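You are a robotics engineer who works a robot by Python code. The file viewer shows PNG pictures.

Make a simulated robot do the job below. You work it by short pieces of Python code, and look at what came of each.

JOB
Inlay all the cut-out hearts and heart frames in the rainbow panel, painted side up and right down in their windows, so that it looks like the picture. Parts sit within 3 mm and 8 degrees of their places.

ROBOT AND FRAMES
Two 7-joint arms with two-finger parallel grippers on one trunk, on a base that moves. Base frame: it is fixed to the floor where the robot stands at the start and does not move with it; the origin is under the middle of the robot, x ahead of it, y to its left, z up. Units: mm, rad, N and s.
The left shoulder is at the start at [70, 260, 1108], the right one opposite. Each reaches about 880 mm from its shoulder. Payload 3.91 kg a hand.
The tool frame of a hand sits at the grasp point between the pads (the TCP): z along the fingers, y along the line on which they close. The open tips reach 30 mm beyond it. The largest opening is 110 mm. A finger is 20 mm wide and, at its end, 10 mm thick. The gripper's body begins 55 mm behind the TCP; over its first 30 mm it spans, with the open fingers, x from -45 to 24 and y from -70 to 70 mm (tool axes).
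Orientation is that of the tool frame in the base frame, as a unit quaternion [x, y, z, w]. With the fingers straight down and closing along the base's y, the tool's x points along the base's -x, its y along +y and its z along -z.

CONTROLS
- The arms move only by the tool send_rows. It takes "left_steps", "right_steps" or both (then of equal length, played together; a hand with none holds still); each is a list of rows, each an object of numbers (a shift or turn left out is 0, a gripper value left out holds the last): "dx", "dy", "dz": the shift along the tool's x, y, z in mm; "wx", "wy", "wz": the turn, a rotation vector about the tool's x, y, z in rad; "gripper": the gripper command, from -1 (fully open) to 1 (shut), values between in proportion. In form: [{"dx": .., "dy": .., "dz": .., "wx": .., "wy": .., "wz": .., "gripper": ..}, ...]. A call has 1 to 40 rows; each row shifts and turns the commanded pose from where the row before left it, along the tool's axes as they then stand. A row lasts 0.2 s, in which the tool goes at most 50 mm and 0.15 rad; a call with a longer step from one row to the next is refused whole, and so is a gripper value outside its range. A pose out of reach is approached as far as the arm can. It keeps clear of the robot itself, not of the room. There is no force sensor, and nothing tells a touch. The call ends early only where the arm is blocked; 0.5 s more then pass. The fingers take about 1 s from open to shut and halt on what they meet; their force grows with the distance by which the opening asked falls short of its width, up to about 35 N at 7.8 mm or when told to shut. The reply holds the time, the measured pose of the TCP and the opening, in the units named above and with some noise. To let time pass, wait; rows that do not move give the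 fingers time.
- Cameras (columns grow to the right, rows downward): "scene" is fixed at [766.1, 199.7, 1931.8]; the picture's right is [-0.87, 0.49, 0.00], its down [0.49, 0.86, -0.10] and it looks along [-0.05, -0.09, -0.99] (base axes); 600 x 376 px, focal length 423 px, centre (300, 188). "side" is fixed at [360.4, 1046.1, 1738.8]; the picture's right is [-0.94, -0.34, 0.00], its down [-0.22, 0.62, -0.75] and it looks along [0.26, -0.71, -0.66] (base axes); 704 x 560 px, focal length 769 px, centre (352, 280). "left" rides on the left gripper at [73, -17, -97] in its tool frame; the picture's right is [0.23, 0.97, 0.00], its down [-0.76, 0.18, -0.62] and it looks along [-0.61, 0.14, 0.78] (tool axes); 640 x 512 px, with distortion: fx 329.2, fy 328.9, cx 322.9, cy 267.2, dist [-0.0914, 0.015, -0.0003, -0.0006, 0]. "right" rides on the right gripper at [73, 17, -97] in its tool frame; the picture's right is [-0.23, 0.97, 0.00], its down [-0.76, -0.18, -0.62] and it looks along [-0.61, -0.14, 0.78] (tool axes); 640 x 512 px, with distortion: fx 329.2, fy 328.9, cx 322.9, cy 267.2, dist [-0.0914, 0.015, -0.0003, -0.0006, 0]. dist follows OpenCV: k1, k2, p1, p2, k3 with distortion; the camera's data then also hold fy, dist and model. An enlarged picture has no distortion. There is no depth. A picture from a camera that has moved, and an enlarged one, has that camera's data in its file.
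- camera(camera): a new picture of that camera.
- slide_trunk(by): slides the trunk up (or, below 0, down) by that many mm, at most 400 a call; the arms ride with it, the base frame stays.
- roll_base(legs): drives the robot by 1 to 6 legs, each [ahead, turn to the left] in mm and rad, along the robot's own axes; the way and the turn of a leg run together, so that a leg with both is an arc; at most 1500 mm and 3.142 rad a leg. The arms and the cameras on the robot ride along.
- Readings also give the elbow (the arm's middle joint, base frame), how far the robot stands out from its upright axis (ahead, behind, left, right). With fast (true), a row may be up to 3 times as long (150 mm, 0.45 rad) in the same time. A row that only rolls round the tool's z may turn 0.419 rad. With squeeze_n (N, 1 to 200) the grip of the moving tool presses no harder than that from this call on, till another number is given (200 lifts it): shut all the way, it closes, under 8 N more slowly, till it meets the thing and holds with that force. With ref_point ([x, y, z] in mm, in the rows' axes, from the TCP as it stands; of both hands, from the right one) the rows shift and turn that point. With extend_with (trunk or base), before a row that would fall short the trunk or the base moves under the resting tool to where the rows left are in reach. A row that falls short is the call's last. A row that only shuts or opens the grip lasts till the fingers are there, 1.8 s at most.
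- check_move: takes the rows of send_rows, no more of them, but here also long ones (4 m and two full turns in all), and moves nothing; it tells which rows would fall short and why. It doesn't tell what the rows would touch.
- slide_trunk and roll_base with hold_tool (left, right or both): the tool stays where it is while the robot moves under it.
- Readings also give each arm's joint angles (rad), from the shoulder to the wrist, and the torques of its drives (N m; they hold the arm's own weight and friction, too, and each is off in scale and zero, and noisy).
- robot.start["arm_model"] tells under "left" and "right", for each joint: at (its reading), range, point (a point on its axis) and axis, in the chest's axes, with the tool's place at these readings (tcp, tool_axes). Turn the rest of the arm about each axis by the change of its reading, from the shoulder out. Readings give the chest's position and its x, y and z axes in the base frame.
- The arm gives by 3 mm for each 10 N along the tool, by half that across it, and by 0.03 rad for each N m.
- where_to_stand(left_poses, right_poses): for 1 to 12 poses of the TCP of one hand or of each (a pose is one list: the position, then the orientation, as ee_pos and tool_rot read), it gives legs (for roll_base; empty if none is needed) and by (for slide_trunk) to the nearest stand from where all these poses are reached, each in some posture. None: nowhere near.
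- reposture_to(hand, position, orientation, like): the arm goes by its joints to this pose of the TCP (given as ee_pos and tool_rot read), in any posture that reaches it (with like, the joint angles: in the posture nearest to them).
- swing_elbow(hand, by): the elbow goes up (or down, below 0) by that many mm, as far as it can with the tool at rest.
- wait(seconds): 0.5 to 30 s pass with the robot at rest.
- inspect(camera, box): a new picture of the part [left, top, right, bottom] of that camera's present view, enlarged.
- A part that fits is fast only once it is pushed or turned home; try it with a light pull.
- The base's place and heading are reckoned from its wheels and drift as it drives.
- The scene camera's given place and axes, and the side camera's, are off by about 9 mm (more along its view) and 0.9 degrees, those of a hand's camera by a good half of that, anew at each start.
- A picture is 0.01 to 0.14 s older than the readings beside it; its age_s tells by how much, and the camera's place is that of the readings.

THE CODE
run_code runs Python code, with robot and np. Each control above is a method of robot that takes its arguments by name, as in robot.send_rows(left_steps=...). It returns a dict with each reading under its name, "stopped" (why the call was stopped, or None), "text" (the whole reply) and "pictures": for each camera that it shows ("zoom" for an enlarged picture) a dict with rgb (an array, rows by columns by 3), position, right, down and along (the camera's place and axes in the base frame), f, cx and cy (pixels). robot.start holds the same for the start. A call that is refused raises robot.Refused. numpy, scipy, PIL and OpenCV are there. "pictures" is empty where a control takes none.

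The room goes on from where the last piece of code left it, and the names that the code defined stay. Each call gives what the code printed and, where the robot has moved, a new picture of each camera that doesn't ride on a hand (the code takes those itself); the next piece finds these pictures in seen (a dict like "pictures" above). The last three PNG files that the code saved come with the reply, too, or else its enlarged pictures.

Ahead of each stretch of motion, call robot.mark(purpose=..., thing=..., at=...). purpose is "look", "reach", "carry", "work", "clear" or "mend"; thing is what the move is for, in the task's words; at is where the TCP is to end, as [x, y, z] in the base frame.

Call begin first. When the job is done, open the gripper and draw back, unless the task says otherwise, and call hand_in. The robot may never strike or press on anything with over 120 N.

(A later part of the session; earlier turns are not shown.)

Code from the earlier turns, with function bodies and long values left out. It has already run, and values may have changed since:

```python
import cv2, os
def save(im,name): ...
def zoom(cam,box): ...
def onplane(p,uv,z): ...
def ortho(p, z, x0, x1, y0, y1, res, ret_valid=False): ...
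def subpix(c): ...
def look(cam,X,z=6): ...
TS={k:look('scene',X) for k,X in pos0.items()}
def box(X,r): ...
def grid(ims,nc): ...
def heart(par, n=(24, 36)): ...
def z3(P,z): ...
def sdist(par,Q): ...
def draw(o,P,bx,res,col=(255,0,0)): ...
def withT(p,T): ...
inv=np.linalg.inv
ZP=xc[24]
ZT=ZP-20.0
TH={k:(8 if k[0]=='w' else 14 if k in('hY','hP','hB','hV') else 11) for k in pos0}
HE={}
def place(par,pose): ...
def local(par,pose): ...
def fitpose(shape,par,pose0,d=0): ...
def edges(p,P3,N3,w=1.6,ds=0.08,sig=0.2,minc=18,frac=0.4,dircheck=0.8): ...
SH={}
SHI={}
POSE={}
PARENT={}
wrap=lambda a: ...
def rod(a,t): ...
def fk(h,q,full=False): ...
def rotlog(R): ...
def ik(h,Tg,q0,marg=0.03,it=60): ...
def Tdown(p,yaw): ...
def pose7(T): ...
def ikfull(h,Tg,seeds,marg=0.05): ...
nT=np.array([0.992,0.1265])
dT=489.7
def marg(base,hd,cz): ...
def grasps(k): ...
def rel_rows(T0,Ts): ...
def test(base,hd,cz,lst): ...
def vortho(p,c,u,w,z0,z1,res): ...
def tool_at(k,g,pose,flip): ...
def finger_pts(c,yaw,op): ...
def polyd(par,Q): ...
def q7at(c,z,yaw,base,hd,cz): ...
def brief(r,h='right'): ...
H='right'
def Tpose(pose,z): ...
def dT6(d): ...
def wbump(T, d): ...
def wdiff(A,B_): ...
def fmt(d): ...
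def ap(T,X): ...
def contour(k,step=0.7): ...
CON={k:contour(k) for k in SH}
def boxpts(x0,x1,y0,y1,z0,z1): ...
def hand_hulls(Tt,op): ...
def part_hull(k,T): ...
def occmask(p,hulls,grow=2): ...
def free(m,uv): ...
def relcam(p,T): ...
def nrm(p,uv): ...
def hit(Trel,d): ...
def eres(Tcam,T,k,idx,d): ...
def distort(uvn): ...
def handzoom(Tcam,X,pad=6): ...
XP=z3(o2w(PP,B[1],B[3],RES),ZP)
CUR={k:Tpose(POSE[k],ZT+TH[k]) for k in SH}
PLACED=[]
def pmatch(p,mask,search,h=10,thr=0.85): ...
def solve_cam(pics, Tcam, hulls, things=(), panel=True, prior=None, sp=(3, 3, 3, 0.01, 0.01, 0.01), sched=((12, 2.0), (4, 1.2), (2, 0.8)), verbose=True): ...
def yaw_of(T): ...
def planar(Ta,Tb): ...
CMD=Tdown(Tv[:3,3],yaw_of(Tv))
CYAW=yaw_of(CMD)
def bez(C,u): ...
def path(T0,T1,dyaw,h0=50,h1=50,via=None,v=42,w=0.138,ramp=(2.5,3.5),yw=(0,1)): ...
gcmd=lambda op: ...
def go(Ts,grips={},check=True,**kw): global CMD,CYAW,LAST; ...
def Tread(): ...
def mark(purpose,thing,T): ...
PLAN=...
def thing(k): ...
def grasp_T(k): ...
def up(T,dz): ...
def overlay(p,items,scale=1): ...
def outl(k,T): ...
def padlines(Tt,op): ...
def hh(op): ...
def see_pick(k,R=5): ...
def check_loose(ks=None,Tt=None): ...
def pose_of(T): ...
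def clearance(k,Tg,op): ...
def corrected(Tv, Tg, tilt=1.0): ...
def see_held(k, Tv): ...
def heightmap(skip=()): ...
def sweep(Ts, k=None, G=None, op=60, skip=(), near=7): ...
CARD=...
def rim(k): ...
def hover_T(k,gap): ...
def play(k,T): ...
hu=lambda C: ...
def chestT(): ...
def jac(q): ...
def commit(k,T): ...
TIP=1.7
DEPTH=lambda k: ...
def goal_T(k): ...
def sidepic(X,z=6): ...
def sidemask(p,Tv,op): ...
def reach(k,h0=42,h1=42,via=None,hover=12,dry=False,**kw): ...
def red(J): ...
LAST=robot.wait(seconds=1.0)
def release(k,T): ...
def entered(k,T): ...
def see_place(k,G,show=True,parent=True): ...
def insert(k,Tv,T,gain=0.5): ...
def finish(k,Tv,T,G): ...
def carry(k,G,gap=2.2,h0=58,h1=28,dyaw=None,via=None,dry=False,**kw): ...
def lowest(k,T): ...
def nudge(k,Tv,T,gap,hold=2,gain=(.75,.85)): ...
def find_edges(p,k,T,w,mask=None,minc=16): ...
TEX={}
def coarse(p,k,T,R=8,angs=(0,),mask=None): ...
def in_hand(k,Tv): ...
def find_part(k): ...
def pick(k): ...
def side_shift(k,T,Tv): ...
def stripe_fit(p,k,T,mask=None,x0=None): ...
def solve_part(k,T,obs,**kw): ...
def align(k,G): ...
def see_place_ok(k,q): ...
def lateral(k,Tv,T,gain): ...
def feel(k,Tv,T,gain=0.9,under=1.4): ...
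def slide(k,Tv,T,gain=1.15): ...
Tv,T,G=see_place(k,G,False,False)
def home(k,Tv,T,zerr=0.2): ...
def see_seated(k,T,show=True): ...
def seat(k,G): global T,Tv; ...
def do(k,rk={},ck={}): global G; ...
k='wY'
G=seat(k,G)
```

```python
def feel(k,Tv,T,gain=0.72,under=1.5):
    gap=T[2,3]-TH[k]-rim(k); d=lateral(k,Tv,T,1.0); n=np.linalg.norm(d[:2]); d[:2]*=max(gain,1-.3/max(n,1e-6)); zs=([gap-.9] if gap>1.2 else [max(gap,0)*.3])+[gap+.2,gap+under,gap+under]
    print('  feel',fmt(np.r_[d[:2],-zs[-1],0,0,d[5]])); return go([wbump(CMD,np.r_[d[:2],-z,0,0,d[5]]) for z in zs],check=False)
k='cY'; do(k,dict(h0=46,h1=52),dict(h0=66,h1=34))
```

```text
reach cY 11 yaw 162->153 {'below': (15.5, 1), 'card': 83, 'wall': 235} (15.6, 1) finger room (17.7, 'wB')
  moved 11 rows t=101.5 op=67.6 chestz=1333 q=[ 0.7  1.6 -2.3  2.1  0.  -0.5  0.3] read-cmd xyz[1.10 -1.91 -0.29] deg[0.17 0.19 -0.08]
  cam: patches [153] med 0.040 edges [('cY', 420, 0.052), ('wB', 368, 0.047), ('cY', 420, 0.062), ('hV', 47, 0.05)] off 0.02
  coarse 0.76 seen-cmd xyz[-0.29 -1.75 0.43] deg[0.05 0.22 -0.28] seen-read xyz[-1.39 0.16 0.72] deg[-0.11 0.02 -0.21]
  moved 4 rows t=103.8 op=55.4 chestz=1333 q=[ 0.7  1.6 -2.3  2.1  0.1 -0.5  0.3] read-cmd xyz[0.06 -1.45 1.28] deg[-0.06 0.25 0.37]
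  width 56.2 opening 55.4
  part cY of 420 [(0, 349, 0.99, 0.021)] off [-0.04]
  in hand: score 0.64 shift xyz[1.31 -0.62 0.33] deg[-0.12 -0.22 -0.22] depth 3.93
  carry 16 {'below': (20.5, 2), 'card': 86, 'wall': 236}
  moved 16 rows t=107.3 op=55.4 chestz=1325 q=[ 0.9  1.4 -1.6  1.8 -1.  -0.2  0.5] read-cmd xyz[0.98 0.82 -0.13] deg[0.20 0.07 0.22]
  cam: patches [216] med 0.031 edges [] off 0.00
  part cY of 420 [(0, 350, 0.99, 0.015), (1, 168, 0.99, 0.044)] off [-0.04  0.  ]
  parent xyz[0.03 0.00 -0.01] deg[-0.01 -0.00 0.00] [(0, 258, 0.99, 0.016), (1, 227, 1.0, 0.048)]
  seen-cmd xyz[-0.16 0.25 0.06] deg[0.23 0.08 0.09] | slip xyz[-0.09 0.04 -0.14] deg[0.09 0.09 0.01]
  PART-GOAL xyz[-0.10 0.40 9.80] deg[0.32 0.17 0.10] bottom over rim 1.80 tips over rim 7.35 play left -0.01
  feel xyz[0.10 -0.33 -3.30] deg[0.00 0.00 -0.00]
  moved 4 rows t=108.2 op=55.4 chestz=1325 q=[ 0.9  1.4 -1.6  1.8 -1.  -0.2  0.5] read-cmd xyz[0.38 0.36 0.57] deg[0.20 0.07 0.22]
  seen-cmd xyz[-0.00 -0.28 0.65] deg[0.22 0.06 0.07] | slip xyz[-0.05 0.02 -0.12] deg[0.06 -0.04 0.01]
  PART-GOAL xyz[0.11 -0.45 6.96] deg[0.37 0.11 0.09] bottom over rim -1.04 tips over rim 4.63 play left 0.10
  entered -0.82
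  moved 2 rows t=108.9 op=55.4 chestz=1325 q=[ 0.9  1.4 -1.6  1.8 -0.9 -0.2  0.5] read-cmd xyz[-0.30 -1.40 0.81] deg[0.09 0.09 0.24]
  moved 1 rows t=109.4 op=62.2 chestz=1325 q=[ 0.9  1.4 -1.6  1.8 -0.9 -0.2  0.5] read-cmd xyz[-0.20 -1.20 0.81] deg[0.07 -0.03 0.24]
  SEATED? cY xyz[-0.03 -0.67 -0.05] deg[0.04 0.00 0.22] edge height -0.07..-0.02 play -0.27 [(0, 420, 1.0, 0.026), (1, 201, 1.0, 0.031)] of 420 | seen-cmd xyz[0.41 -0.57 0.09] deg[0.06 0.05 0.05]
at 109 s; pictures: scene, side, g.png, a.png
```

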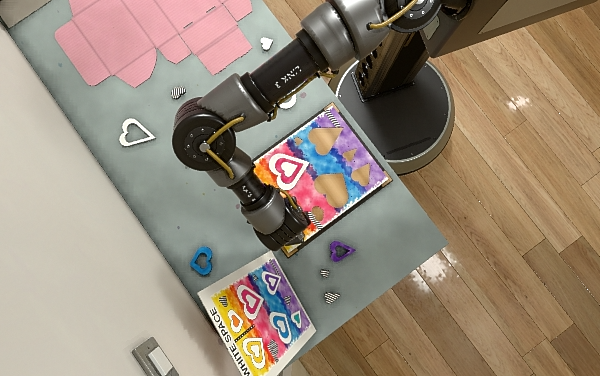

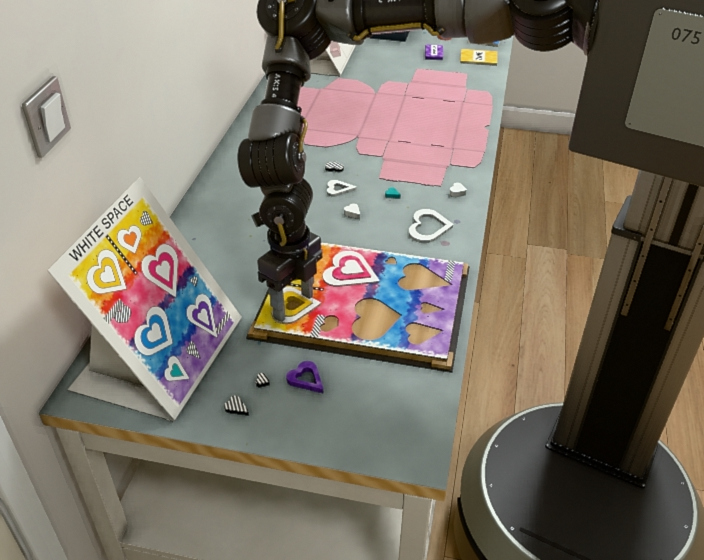

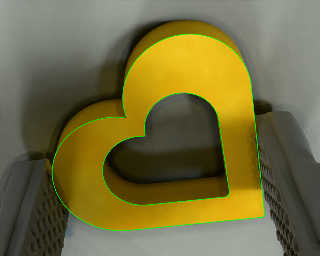

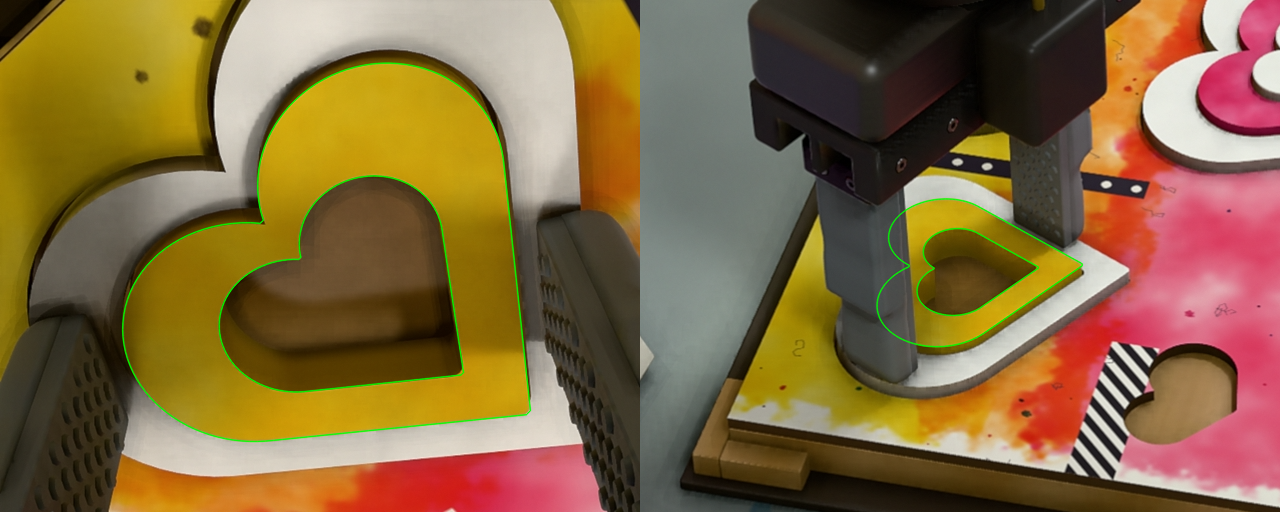

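```python
k='hY'; do(k,dict(h0=44,h1=48,via=[[760,-110,895]]),dict(h0=60,h1=34,via=[[760,-110,905]]))
```

```text
reach hY 16 yaw 162->134 {'below': (15.3, 1), 'card': 87, 'wall': 237} (15.3, 1) finger room (57.5, 'wB')
  moved 16 rows t=113.0 op=42.2 chestz=1324 q=[-0.5  1.2 -2.1  2.   1.2 -0.5  0. ] read-cmd xyz[1.92 -0.64 1.81] deg[-0.01 0.26 -0.18]
  cam: patches [] med 0.000 edges [('hY', 147, 0.055), ('wB', 231, 0.041), ('hT', 138, 0.058), ('hY', 142, 0.057)] off 0.03
  coarse 0.65 seen-cmd xyz[0.35 -0.43 1.76] deg[-0.12 0.21 -0.18] seen-read xyz[-1.57 0.21 -0.04] deg[-0.11 -0.04 0.00]
  moved 4 rows t=115.3 op=31.1 chestz=1324 q=[-0.5  1.2 -2.1  2.   1.2 -0.5  0.1] read-cmd xyz[1.26 0.31 -0.91] deg[0.05 0.11 0.25]
  width 32.1 opening 31.1
  part hY of 147 [(0, 95, 0.84, 0.065)] off [0.07]
  in hand: score 0.43 shift xyz[0.01 -0.05 0.48] deg[0.06 0.01 0.58] depth 4.08
  carry 21 {'below': (19.5, 1), 'card': 92, 'wall': 237}
  moved 21 rows t=119.6 op=31.1 chestz=1327 q=[ 0.4  1.3 -0.8  1.8 -1.2 -0.3  0.4] read-cmd xyz[0.49 -1.79 0.54] deg[0.07 0.15 -0.16]
  cam: patches [283] med 0.031 edges [] off 0.00
  part hY of 147 [(0, 92, 0.75, 0.122), (1, 36, 0.89, 0.02)] off [0. 0.]
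  parent xyz[0.07 -0.03 -0.00] deg[0.00 -0.00 -0.02] [(0, 154, 0.91, 0.014), (1, 185, 1.0, 0.032)]
  seen-cmd xyz[0.46 -0.30 0.43] deg[-0.03 0.04 -0.18] | slip xyz[0.13 -0.03 0.25] deg[0.09 -0.15 -0.52]
  PART-GOAL xyz[0.69 -0.32 13.58] deg[0.06 -0.11 -0.67] bottom over rim 2.58 tips over rim 10.55 play left -0.45
  feel xyz[-0.54 0.22 -4.08] deg[0.00 0.00 0.47]
  moved 4 rows t=120.8 op=31.1 chestz=1327 q=[ 0.4  1.3 -0.8  1.8 -1.1 -0.3  0.4] read-cmd xyz[0.85 -0.00 0.32] deg[0.05 0.04 -0.05]
  seen-cmd xyz[0.07 -1.03 0.09] deg[-0.05 0.06 -0.14] | slip xyz[0.01 0.10 -0.02] deg[0.05 -0.17 -0.15]
  PART-GOAL xyz[-0.21 -0.73 9.13] deg[0.09 -0.25 -0.32] bottom over rim -1.87 tips over rim 6.13 play left -0.25
  entered -1.80
  moved 3 rows t=121.7 op=31.1 chestz=1327 q=[ 0.3  1.3 -0.8  1.8 -1.1 -0.3  0.4] read-cmd xyz[0.78 -1.02 0.71] deg[0.05 0.04 -0.16]
  moved 1 rows t=122.3 op=38.4 chestz=1327 q=[ 0.3  1.3 -0.8  1.8 -1.1 -0.3  0.4] read-cmd xyz[0.98 -1.02 0.41] deg[-0.06 0.06 -0.16]
  SEATED? hY xyz[0.47 -0.51 -0.15] deg[0.02 -0.18 0.15] edge height -0.20..-0.10 play -0.25 [(0, 147, 0.9, 0.021), (1, 80, 1.0, 0.03)] of 147 | seen-cmd xyz[0.81 -1.13 0.40] deg[-0.08 0.03 -0.27]
at 122 s; pictures: scene, side, g.png, a.png
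```

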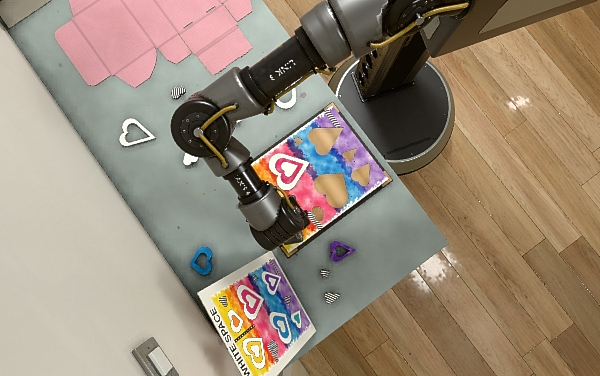

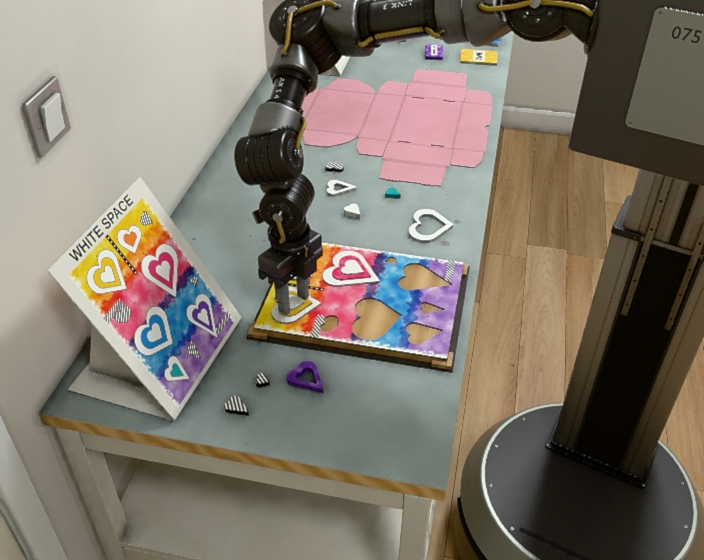

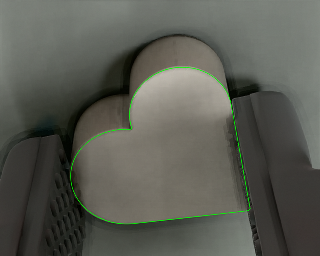

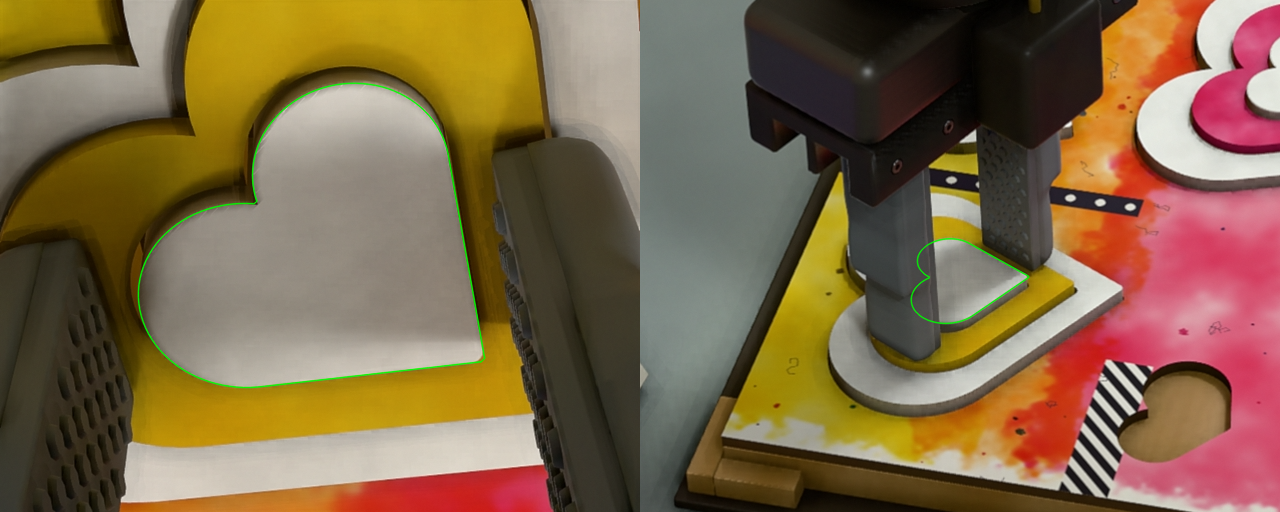

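```python
BIAS=np.array([0,-.2,.3,0,0,0])
k='wB'; do(k,dict(h0=44,h1=48,via=[[740,-60,890]]),dict(h0=62,h1=34,via=[[790,-30,900]]))
```

```text
reach wB 13 yaw 162->146 {'below': (21.4, 1), 'card': 90, 'wall': 237} (15.4, 1) finger room (106.5, 'hV')
  moved 13 rows t=125.3 op=101.4 chestz=1327 q=[-0.3  1.5 -1.7  2.3  0.6 -0.7  0. ] read-cmd xyz[-0.31 -0.18 0.01] deg[-0.22 0.07 0.34]
  cam: patches [61] med 0.051 edges [('wB', 697, 0.032), ('wB', 693, 0.045)] off 0.00
  coarse 0.82 seen-cmd xyz[-1.25 0.24 0.22] deg[-0.25 0.12 0.16] seen-read xyz[-0.94 0.43 0.21] deg[-0.03 0.05 -0.18]
  moved 4 rows t=127.5 op=90.3 chestz=1327 q=[-0.3  1.4 -1.7  2.2  0.6 -0.7  0.1] read-cmd xyz[1.53 -0.35 1.26] deg[0.15 -0.29 -0.05]
  width 91.5 opening 90.3
  part wB of 697 [(0, 627, 1.0, 0.015)] off [-0.04]
  in hand: score 0.74 shift xyz[-0.08 0.12 -0.35] deg[0.25 -0.07 0.11] depth 3.05
  carry 17 {'below': (21.5, 10), 'card': 206, 'wall': 364}
  moved 17 rows t=131.1 op=90.3 chestz=1324 q=[ 0.6  1.2 -1.2  2.1 -1.3 -0.6  1.1] read-cmd xyz[1.23 0.25 0.39] deg[-0.19 0.07 0.04]
  cam: patches [335] med 0.036 edges [] off 0.00
  part wB of 697 [(0, 619, 1.0, 0.031), (1, 249, 0.98, 0.118)] off [-0.03  0.02]
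  seen-cmd xyz[0.94 0.29 0.17] deg[-0.24 0.11 -0.13] | slip xyz[-0.29 0.12 -0.31] deg[0.01 0.14 0.02]
  PART-GOAL xyz[0.58 0.47 5.93] deg[-0.23 0.25 -0.11] bottom over rim 1.78 tips over rim 5.28 play left -0.20
  feel xyz[-0.40 -0.32 -3.28] deg[0.00 0.00 0.00]
  moved 4 rows t=132.0 op=90.3 chestz=1324 q=[ 0.6  1.2 -1.2  2.1 -1.3 -0.6  1.1] read-cmd xyz[0.02 0.68 1.18] deg[-0.19 0.07 -0.08]
  seen-cmd xyz[0.55 0.28 0.30] deg[-0.21 0.11 -0.15] | slip xyz[0.02 0.00 0.00] deg[0.02 0.06 0.00]
  PART-GOAL xyz[-0.19 0.17 2.78] deg[-0.18 0.31 -0.12] bottom over rim -1.37 tips over rim 2.13 play left 0.19
  entered -1.06
  moved 2 rows t=132.6 op=90.3 chestz=1324 q=[ 0.6  1.2 -1.2  2.1 -1.3 -0.6  1.1] read-cmd xyz[1.52 0.73 0.16] deg[-0.19 0.07 0.04]
  moved 1 rows t=133.6 op=97.4 chestz=1324 q=[ 0.6  1.2 -1.2  2.1 -1.3 -0.6  1.1] read-cmd xyz[1.62 0.63 0.16] deg[-0.08 0.04 -0.08]
  SEATED? wB xyz[-0.02 0.57 -0.10] deg[-0.04 0.17 -0.06] edge height -0.21..0.05 play -0.03 [(0, 696, 1.0, 0.031), (1, 293, 0.61, 0.124)] of 697 | seen-cmd xyz[0.47 0.21 0.39] deg[-0.21 0.08 -0.18]
at 134 s; pictures: scene, side, g.png, a.png
```

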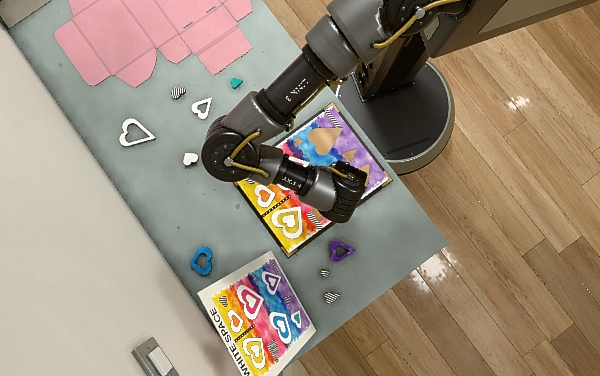

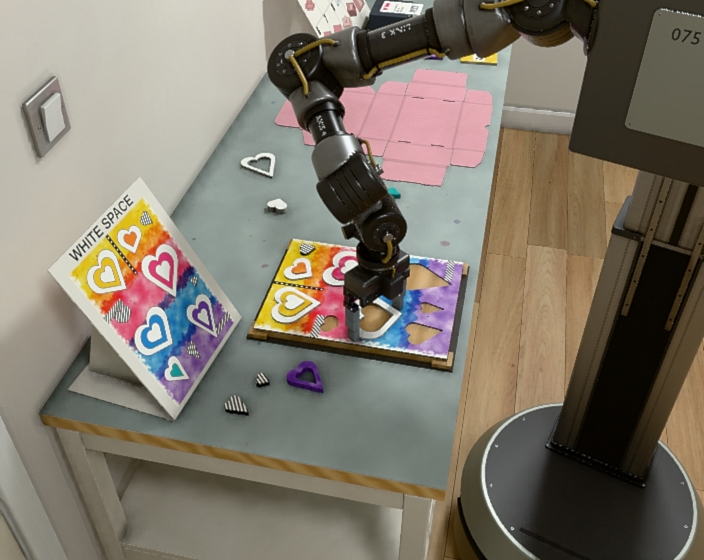

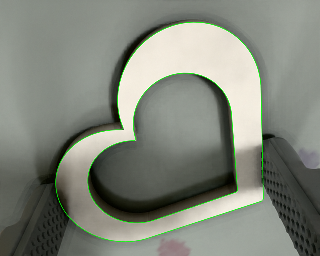

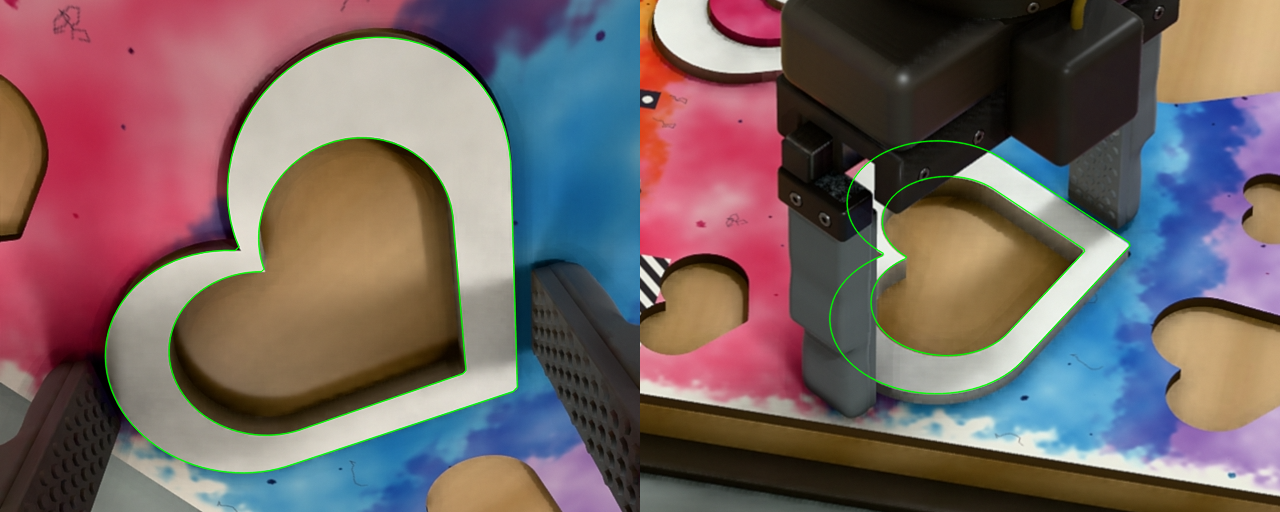

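```python
def sidepic(X,z=6):
    p=look('side',X,z); Tt=Tread(); m=occmask(p,hand_hulls(Tt,LAST['right_opening']+2)+[ap(Tt,boxpts(-45,100,-50,50,-260,-75))]+[part_hull(j,CUR[j]) for j in PLACED],3)
    idx,uv=pmatch(p,m,4); d=np.zeros(2)
    if len(idx)>25: d=np.median(XP[idx,:2]-onplane(p,uv,ZP)[:,:2],0)
    global PSHIFT; PSHIFT=(-d.round(2),len(idx))
    return dict(p,position=p['position']+np.r_[d,0]+[-.04,.12,0])
for X in ([642,138,820],[780,100,820],[600,20,820]): sidepic(np.array(X,float)); print('panel shift',PSHIFT)
k='cB'; Tg,yg,wg=grasp_T(k); print(Tg[:3,3],np.degrees(yg),wg); C=chestT(); print(C[:3,3])
for q0 in ([1.0,1.0,-2.3,.45,-.4,.8,2.4],[.6,1.2,-1.2,.5,-.9,.6,2.4],[.3,1.2,-.8,.5,-1.1,.5,2.4],[1.1,1.1,-1.8,.5,-.9,.6,2.4]):
    q,e=ik(H,inv(C)@Tg,q0,.02,150); _,ps,ax=fk(H,q,True); P=ap(C,ps); seg=P[3]+(P[4]-P[3])*np.linspace(0,1,8)[:,None]
    print(q.round(2),round(e*300,1),'j5',P[4].round(0),'card j5 %.0f j6 %.0f forearm %.0f'%(CARD.query(P[4])[0],CARD.query(P[5])[0],CARD.query(seg)[0].min()),'wall j6 %.0f'%(635-(P[5,:2]@nT-dT)))
for via,yw in (([[900,40,890]],(0,.85)),([[930,20,890],[1020,70,880]],(0,.8))):
    Ts=reach(k,44,30,via,dry=True,yw=yw); print(robot.check_move(right_steps=rel_rows(CMD,Ts))['text'][:200])
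```

```text
panel shift (array([0.22, 0.38]), 237)
panel shift (array([0.21, 0.53]), 223)
panel shift (array([0.33, 0.34]), 243)
[1044.945  146.08   835.79 ] 32.49833034120324 57.09787031402678
[ 194.836  -76.341 1324.197]
[ 1.    1.01 -2.36  0.34 -0.43  0.88  2.48] 0.1 j5 [ 986.  152. 1075.] card j5 60 j6 72 forearm 60 wall j6 70
[ 0.94  0.97 -2.29  0.22 -0.5   0.93  2.41] 0.1 j5 [ 984.  156. 1072.] card j5 56 j6 72 forearm 56 wall j6 70
[ 0.93  0.96 -2.29  0.21 -0.5   0.93  2.4 ] 0.2 j5 [ 983.  157. 1072.] card j5 56 j6 72 forearm 56 wall j6 70
[ 0.93  0.96 -2.29  0.21 -0.5   0.93  2.4 ] 0.2 j5 [ 983.  157. 1072.] card j5 56 j6 72 forearm 56 wall j6 70
  reach cB 21 yaw 155->32 {'below': (14.2, 1), 'card': 9, 'wall': 18} (14.6, 1) finger room (190.8, 'wY')
every row is in reach
  reach cB 21 yaw 155->32 {'below': (11.5, 1), 'card': 13, 'wall': 18} (11.5, 1) finger room (190.8, 'wY')
every row is in reach
at 134 s; pictures: scene, side, 583_zoom.png, 584_zoom.png, 585_zoom.png
```

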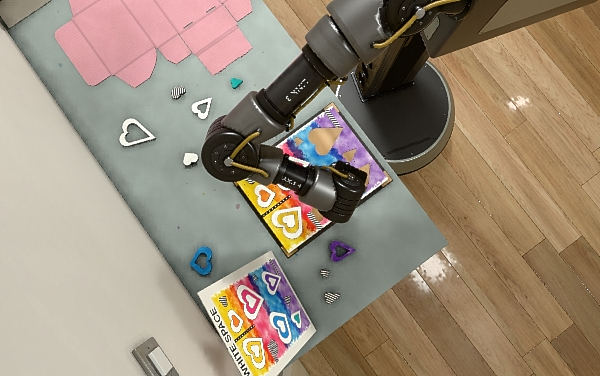

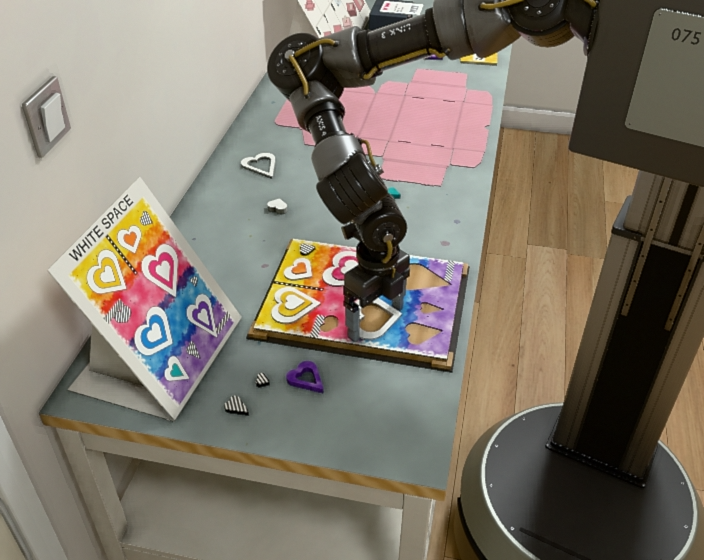

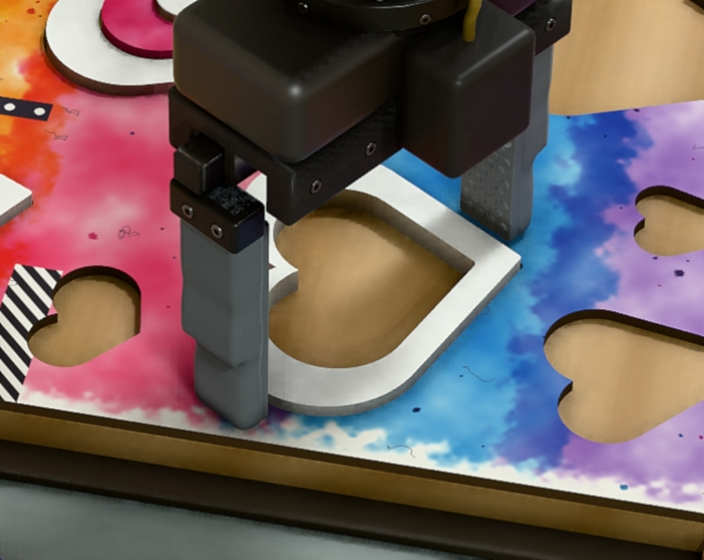

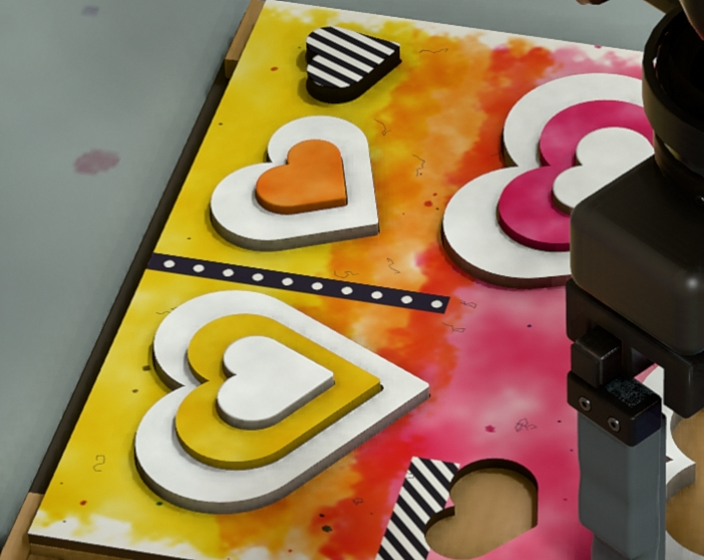

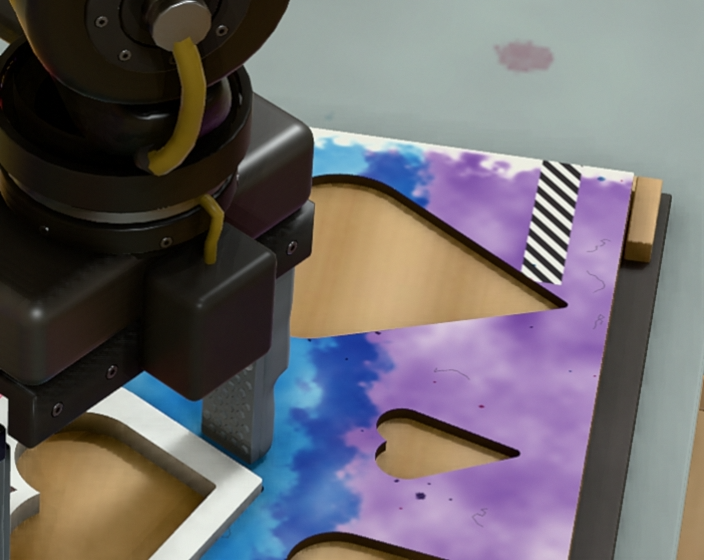

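```python
grasps_outer=grasps
def grasps(k):
    out=grasps_outer(k)
    if k in SHI:
        g=heart(SH[k])[2]; gi=heart(SHI[k])[2]; n=g['n2']; u=gi['p2']-gi['tip']; L=np.linalg.norm(u); u/=L; a=gi['tip']+u*14; w=(g['tip']-a)@n
        out.append(dict(name='band2',c=a+n*w/2,n=n,w=w,s=14,L=L))
    return out
def side_shift(k,T,Tv):
    p=sidepic(T[:3,3]); m=sidemask(p,Tv,LAST['right_opening']); p=dict(p,position=p['position']-[-.04,.12,0]); q=relcam(p,T); R=1.5
    o=ortho(q,0,-30-R,30+R,-30-R,30+R,.25).astype(np.float32).mean(2); vis=ortho(dict(q,rgb=m*255),0,-30,30,-30,30,.25)<30
    mk=(cv2.dilate(TEX[k][1],np.ones((3,3),np.uint8))*vis).astype(np.float32)
    if mk.sum()<300: return None
    cc=cv2.matchTemplate(o,TEX[k][0],cv2.TM_CCOEFF_NORMED,mask=mk); s=subpix(cc); n=(cc.shape[0]-1)/2
    if s is None: return None
    return (T[:2,:2]@np.array([-(s[0][1]-n)*.25,-(s[0][0]-n)*.25])).round(2),round(float(s[1]),2),round(float(mk.sum()/TEX[k][1].sum()),2)
def arm_clear(Ts):
    C=chestT(); q=np.array(LAST['right_joint angles']); out=[]
    for T_ in Ts:
        q,e=ik(H,inv(C)@T_,q,.02,40); P=ap(C,fk(H,q,True)[1]); seg=P[3]+(P[4]-P[3])*np.linspace(0,1,8)[:,None]
        out.append(min(CARD.query(seg)[0].min(),CARD.query(P[5])[0]))
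    return np.round(out).astype(int),q.round(2)
PLAN['cB']=('band2',32); Tg,yg,wg=grasp_T(k); print(Tg[:3,3],np.degrees(yg),wg,grasps(k)[-1]['L'])
Q=finger_pts(Tg[:2,3],yg,wg+8); Qi=Q[:32]; print('inner finger room',-sdist(place(SHI[k],POSE[k]),Qi).max())
for via,yw in (([[900,40,890]],(0,.85)),([[930,20,890],[1020,60,880]],(0,.8))):
    Ts=reach(k,44,30,via,dry=True,yw=yw); print(arm_clear(Ts),robot.check_move(right_steps=rel_rows(CMD,Ts+[Tg]))['text'][:200])
o=ortho(TS[k],ZT+11,*box(CUR[k][:3,3],55),.25)
for half in (Q[:32],Q[32:]): draw(o,cv2.convexHull(half.astype(np.float32))[:,0],box(CUR[k][:3,3],55),.25)
save(o,'a.png')
```

```text
[1047.938  119.674  835.79 ] 32.49833034120324 9.339389753708664 23.44954412409115
inner finger room 3.9439802643868167
  reach cB 21 yaw 155->32 {'below': (14.3, 1), 'card': 25, 'wall': 18} (14.6, 1) finger room (200.9, 'wO')
(array([302, 304, 306, 303, 290, 276, 260, 244, 228, 211, 194, 177, 160, 144, 129, 114, 102,  93,  81,  67,  67]), array([ 0.95,  1.02, -2.1 ,  0.25, -0.73,  0.83,  2.13])) every row is in reach
  reach cB 21 yaw 155->32 {'below': (11.6, 1), 'card': 38, 'wall': 18} (11.4, 1) finger room (200.9, 'wO')
(array([302, 305, 305, 295, 279, 262, 245, 229, 213, 198, 183, 169, 157, 145, 134, 124, 115, 105,  81,  67,  67]), array([ 0.95,  1.02, -2.1 ,  0.24, -0.73,  0.84,  2.13])) every row is in reach
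at 134 s; pictures: scene, side, a.png
```

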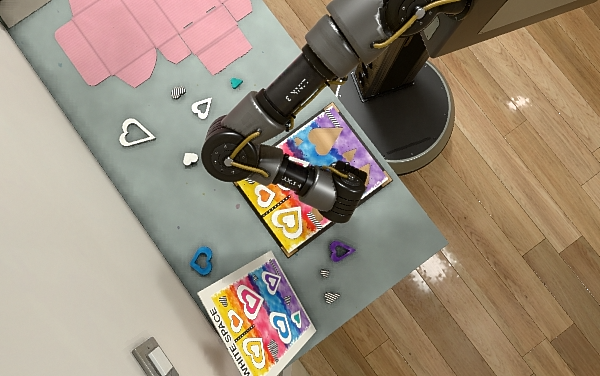

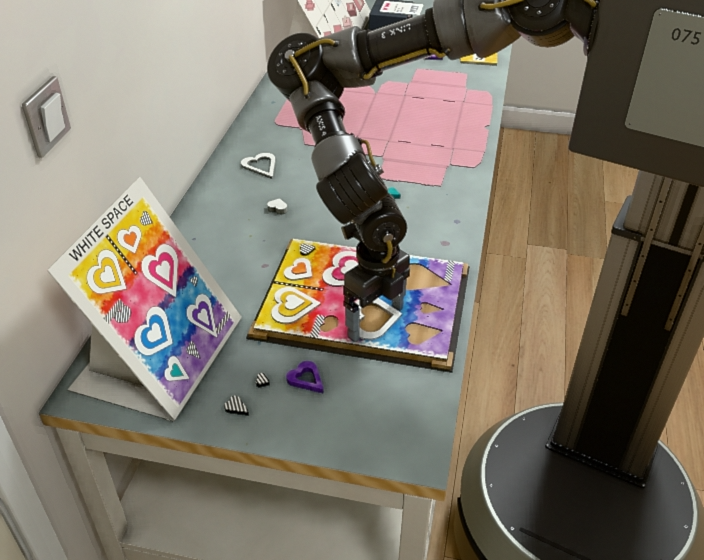

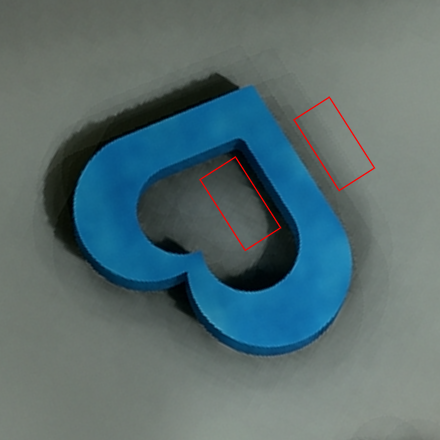

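```python
Tn=wbump(up(Tg,16),np.array([-4,-22,0,0,0,0])-BIAS); Ts=path(CMD,Tn,yg-CYAW,44,26,[[920,20,890],[1010,50,880]],yw=(0,.85))
sw=sweep(Ts,None,None,wg+8); print(len(Ts),sw,sweep(Ts,None,None,LAST['right_opening'])['below'],arm_clear(Ts)[0]); assert sw['card']>15 and sw['wall']>12
i=[n for n,T_ in enumerate(Ts) if T_[2,3]-30>ZP+12][0]+1
mark('reach',thing(k),Tg); go(Ts,{i:gcmd(wg+8)})
P=ap(chestT(),fk(H,np.array(LAST['right_joint angles']),True)[1]); print('j5 now',P[4],CARD.query(P[4])[0],'at grasp',arm_clear([Tg]))
find_part(k); Tv,pz,pw=see_pick(k,4)
a=look('side',[1000,170,1040],3); b=look('scene',[1000,170,1050],3)
save(grid([overlay(pw,[(x,(0,255,0)) for x in outl(k,CUR[k])]),a['rgb'][:512,32:672],b['rgb']],3),'a.png')
```

```text
20 {'below': (12.3, 1), 'card': 53, 'wall': 25} (12.2, 1) [302 305 304 290 272 254 236 219 203 188 175 163 152 143 135 128 121 113  87  84]
  moved 20 rows t=138.6 op=31.4 chestz=1326 q=[ 0.9  1.1 -1.9  0.3 -0.9  0.7  2. ] read-cmd xyz[-0.32 1.77 -1.69] deg[0.16 0.28 0.01]
j5 now [1004.98   129.198 1099.371] 82.57847014307467 at grasp (array([69]), array([ 0.89,  1.  , -2.16,  0.22, -0.6 ,  0.89,  2.25]))
  cam: patches [] med 0.000 edges [('cB', 300, 0.021), ('cB', 293, 0.048)] off -0.02
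  coarse 0.59 seen-cmd xyz[-1.60 0.36 -0.74] deg[0.12 0.30 -0.07] seen-read xyz[-1.28 -1.41 0.96] deg[-0.03 0.02 -0.08]
at 139 s; pictures: scene, side, a.png
```

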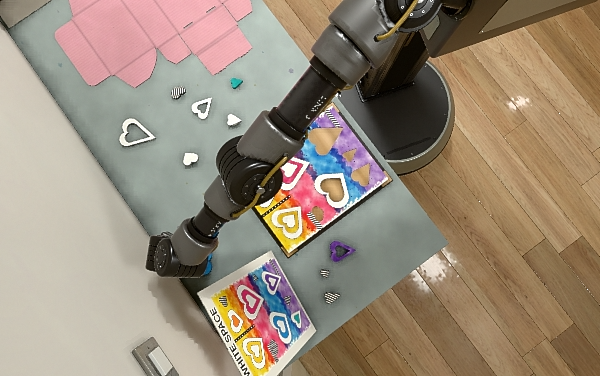

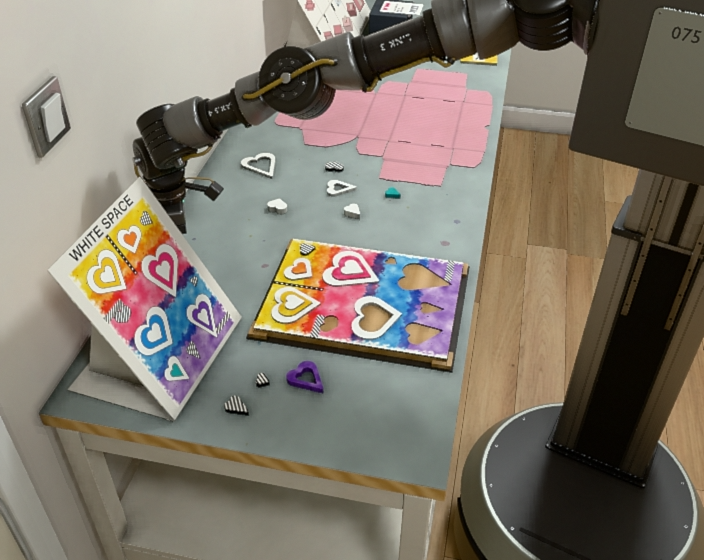

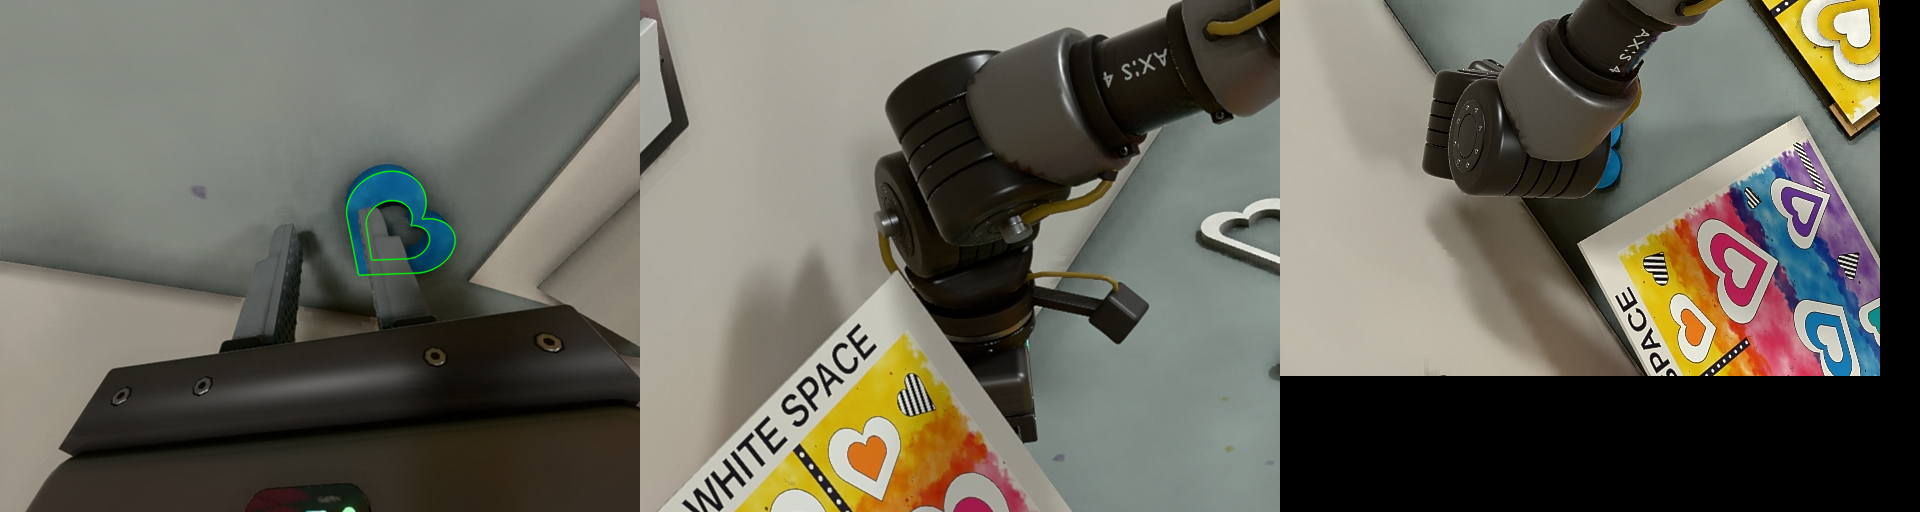

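```python
def drums(q):
    C=chestT(); _,ps,ax=fk(H,q,True); P=ap(C,ps); A=ax@C[:3,:3].T; out={}
    for nm,i in (('j5',4),('j6',5)):
        a=A[i]; u=np.cross(a,[0,0,1.]); u/=np.linalg.norm(u); v=np.cross(a,u); t=np.linspace(0,6.28,24)
        pts=np.vstack([P[i]+a*s_+41*(np.cos(t)[:,None]*u+np.sin(t)[:,None]*v) for s_ in (-40,-20,0,20,40)]+[P[i]+a*58,P[i]-a*58])
        out[nm]=(round(CARD.query(pts)[0].min()),round((635-(pts[:,:2]@nT-dT)).min())); out[nm+'p']=pts
    return out
q=np.array(LAST['right_joint angles']); d0=drums(q); print('now',d0['j5'],d0['j6'])
for dq in (0,.2,-.2):
    q1,e=ik(H,inv(chestT())@Tg,q+np.array([0,0,dq,0,-dq,0,0]),.02,100); d=drums(q1); print(q1.round(2),d['j5'],d['j6'])
it=[(d0[n][i*24:(i+1)*24],(0,255,0)) for n in ('j5p','j6p') for i in (0,4)]+[(np.array([[864.2,201,804.4],[1015.4,202.4,1062.6]]),(255,0,0))]
save(grid([overlay(a,it)[:512,32:672],overlay(b,it)],2),'a.png')
```

```text
now (27, 55) (54, 17)
[ 0.89  1.   -2.16  0.22 -0.6   0.89  2.25] (24, 68) (38, 16)
[ 0.91  1.01 -2.16  0.26 -0.6   0.87  2.26] (25, 67) (38, 16)
[ 0.89  1.   -2.15  0.22 -0.61  0.88  2.25] (24, 68) (38, 16)
at 139 s; pictures: a.png
```

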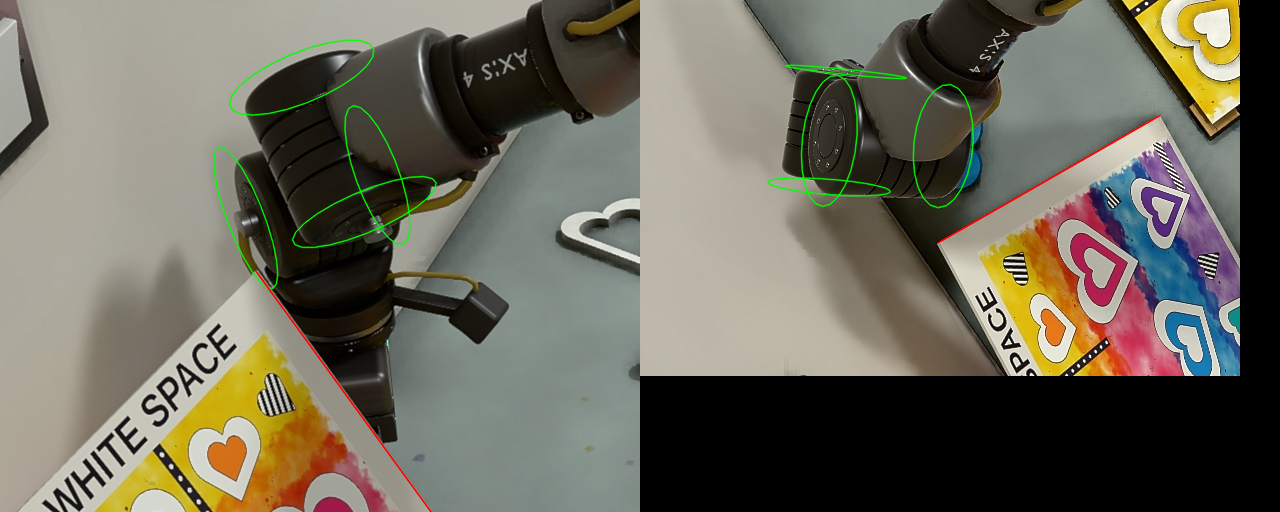

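```python
b0=np.array([-1.2,.4,-.2,0,0,0]); Tn=wbump(up(Tg,11),-b0); d=wdiff(Tn,CMD)
go([wbump(CMD,d*a) for a in (.25,.7,1,1)],{0:gcmd(wg+8)},squeeze_n=200)
assert abs(LAST['right_opening']-wg-8)<1.5
def pick(k,force=12,bias=None):
    bias=BIAS if bias is None else bias
    find_part(k); Tv,pz,pw=see_pick(k,4); Tg,yg,wg=grasp_T(k); e=wdiff(Tv,CMD)
    idx,uv=find_edges(pz,k,CUR[k],.4); assert np.linalg.norm(e[:3])<4.5 and len(idx)>(.4 if k[0]=='s' else .5)*len(CON[k][0]),(e,len(idx))
    assert LAST['right_opening']>wg+5 and clearance(k,Tg,LAST['right_opening'])[0]>3
    b=bias+(e-bias)*np.array([.6,.6,.6,0,0,.5]); Tn=wbump(Tg,-b); d=wdiff(Tn,CMD)
    Ts=[wbump(CMD,d*np.array([a,a,f,a,a,a])) for a,f in ((.7,.3),(1,.75),(1,1),(1,1))]
    go(Ts,{3:1.0},check=False,squeeze_n=force)
    op=LAST['right_opening']; print('  width %.1f opening %.1f'%(wg,op)); assert abs(op-wg+1)<2
    return in_hand(k,wbump(CMD,b))
G=pick(k,20,b0)
```

```text
moved 4 rows t=140.2 op=17.4 chestz=1326 q=[ 0.9  1.  -2.2  0.2 -0.7  0.9  2.2] read-cmd xyz[-0.49 1.12 -0.69] deg[0.02 0.36 -0.14]
  cam: patches [] med 0.000 edges [('cB', 353, 0.021), ('cB', 347, 0.054)] off 0.00
  coarse 0.66 seen-cmd xyz[-2.31 -0.04 0.09] deg[0.15 0.41 -0.08] seen-read xyz[-1.82 -1.16 0.79] deg[0.14 0.04 0.05]
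  moved 4 rows t=142.0 op=8.1 chestz=1323 q=[ 0.9  1.  -2.2  0.2 -0.5  0.9  2.3] read-cmd xyz[0.46 2.13 -0.82] deg[0.05 0.25 -0.18]
  width 9.3 opening 8.1
  part cB of 445 [(0, 295, 1.0, 0.014)] off [-0.04]
  in hand: score 0.58 shift xyz[0.16 -0.17 0.16] deg[-0.07 -0.13 0.09] depth 3.76
at 142 s; pictures: scene, side, g.png
```

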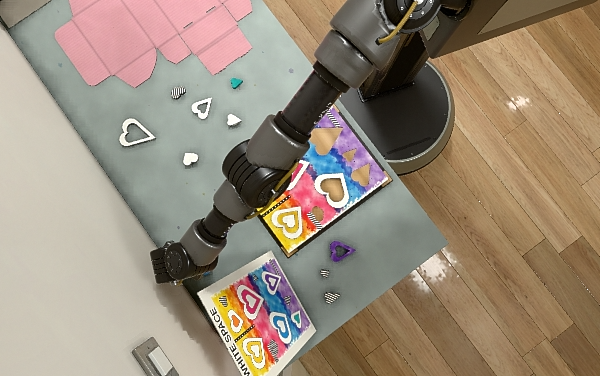

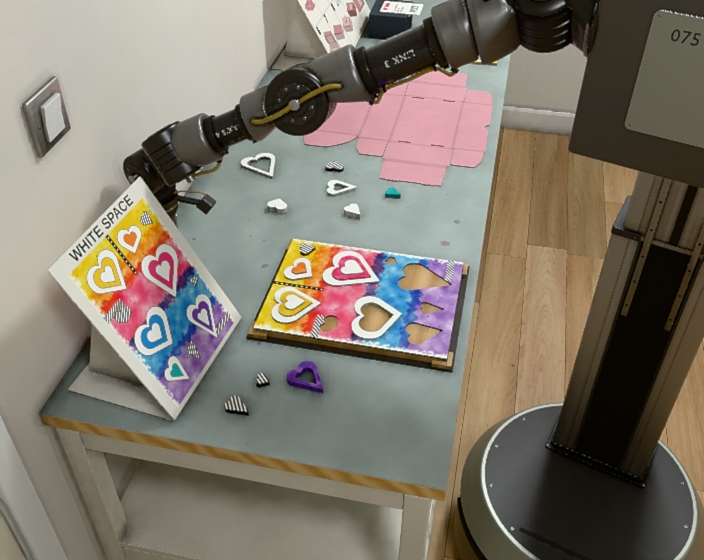

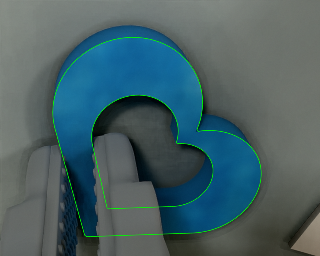

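```python
ck=dict(h0=40,h1=34,dyaw=np.radians(223),via=[[1030,30,895],[900,10,915]],yw=(.1,1),w=.146)
Ts=carry(k,G,dry=True,**ck)
C=chestT(); q=np.array(LAST['right_joint angles']); o=[]
for T_ in Ts[:16]:
    q,e=ik(H,inv(C)@T_,q,.02,40); d=drums(q); o.append((d['j5'][0],d['j6'][0],d['j6'][1],round(CARD.query(part_hull(k,T_@G))[0].min())))
print(np.array(o).T); print(np.array([np.r_[T_[:3,3],np.degrees(yaw_of(T_))] for T_ in Ts[::2]]).round(0).T)
print(robot.check_move(right_steps=rel_rows(CMD,Ts))['text'][:300]); save(np.zeros((8,8,3),np.uint8),'a.png')
```

```text
carry 36 {'below': (19.5, 1), 'card': 38, 'wall': 16}
[[ 25  29  50  66  80  93 105 116 125 132 138 141 145 150 156 163]
 [ 37  41  47  54  62  69  71  75  81  88  97 107 113 119 127 135]
 [ 14  18  28  39  49  61  73  86  99 113 128 143 159 176 192 210]
 [137 127 118 110 105 102 100 100 102 106 110 109 109 110 113 119]]
[[1050. 1035. 1016.  994.  969.  942.  912.  881.  847.  812.  776.  739.  701.  664.  631.  621.  621.  621.]
 [ 119.  100.   88.   79.   74.   71.   70.   72.   76.   82.   91.  101.  113.  126.  139.  143.  143.  143.]
 [ 842.  870.  879.  885.  889.  893.  896.  898.  899.  899.  899.  898.  895.  891.  882.  868.  863.  861.]
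 [  33.   42.   58.   75.   91.  108.  124.  140.  156.  173. -171. -155. -139. -123. -108. -105. -105. -105.]]
every row is in reach
at 142 s; pictures: scene, side, a.png
```

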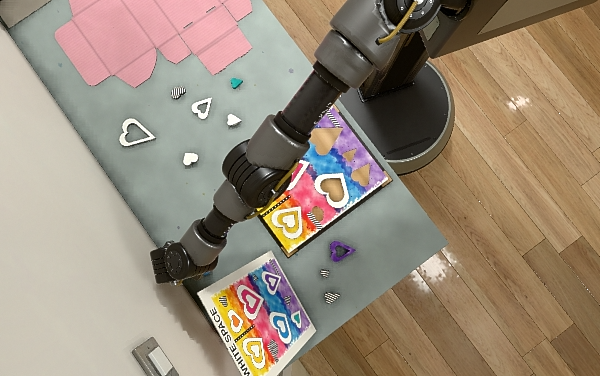

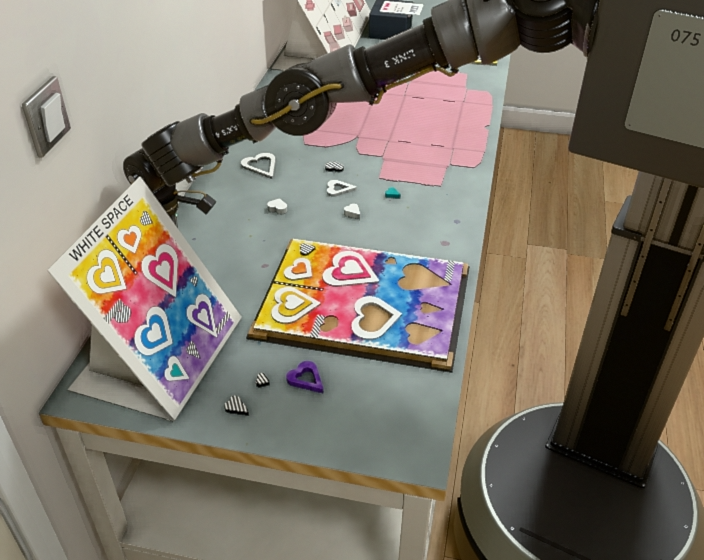

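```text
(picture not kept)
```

```python
BIAS=np.array([.3,.2,.2,0,0,0]); carry(k,G,**ck); Tv,T,G=see_place(k,G); print(PSHIFT)
```

```text
carry 36 {'below': (19.5, 1), 'card': 38, 'wall': 16}
  moved 36 rows t=149.3 op=8.0 chestz=1325 q=[ 1.1  1.1 -2.   2.2 -1.  -0.6 -0.6] read-cmd xyz[-0.17 -1.05 -0.13] deg[0.03 0.05 -0.23]
  cam: patches [303] med 0.034 edges [] off 0.00
  part cB of 445 [(0, 296, 0.99, 0.019), (1, 99, 0.99, 0.045)] off [-0.04 -0.01]
  parent xyz[0.01 -0.05 0.01] deg[-0.03 -0.01 -0.03] [(0, 337, 0.96, 0.029), (1, 293, 1.0, 0.028)]
  seen-cmd xyz[-0.31 0.38 0.35] deg[-0.02 0.05 -0.31] | slip xyz[-0.00 -0.07 -0.28] deg[-0.10 0.07 -0.05]
  PART-GOAL xyz[-0.67 0.04 10.06] deg[-0.12 0.11 -0.33] bottom over rim 2.06 tips over rim 7.84 play left -0.31
(array([0.23, 0.32]), 233)
at 149 s; pictures: scene, side, a.png
```

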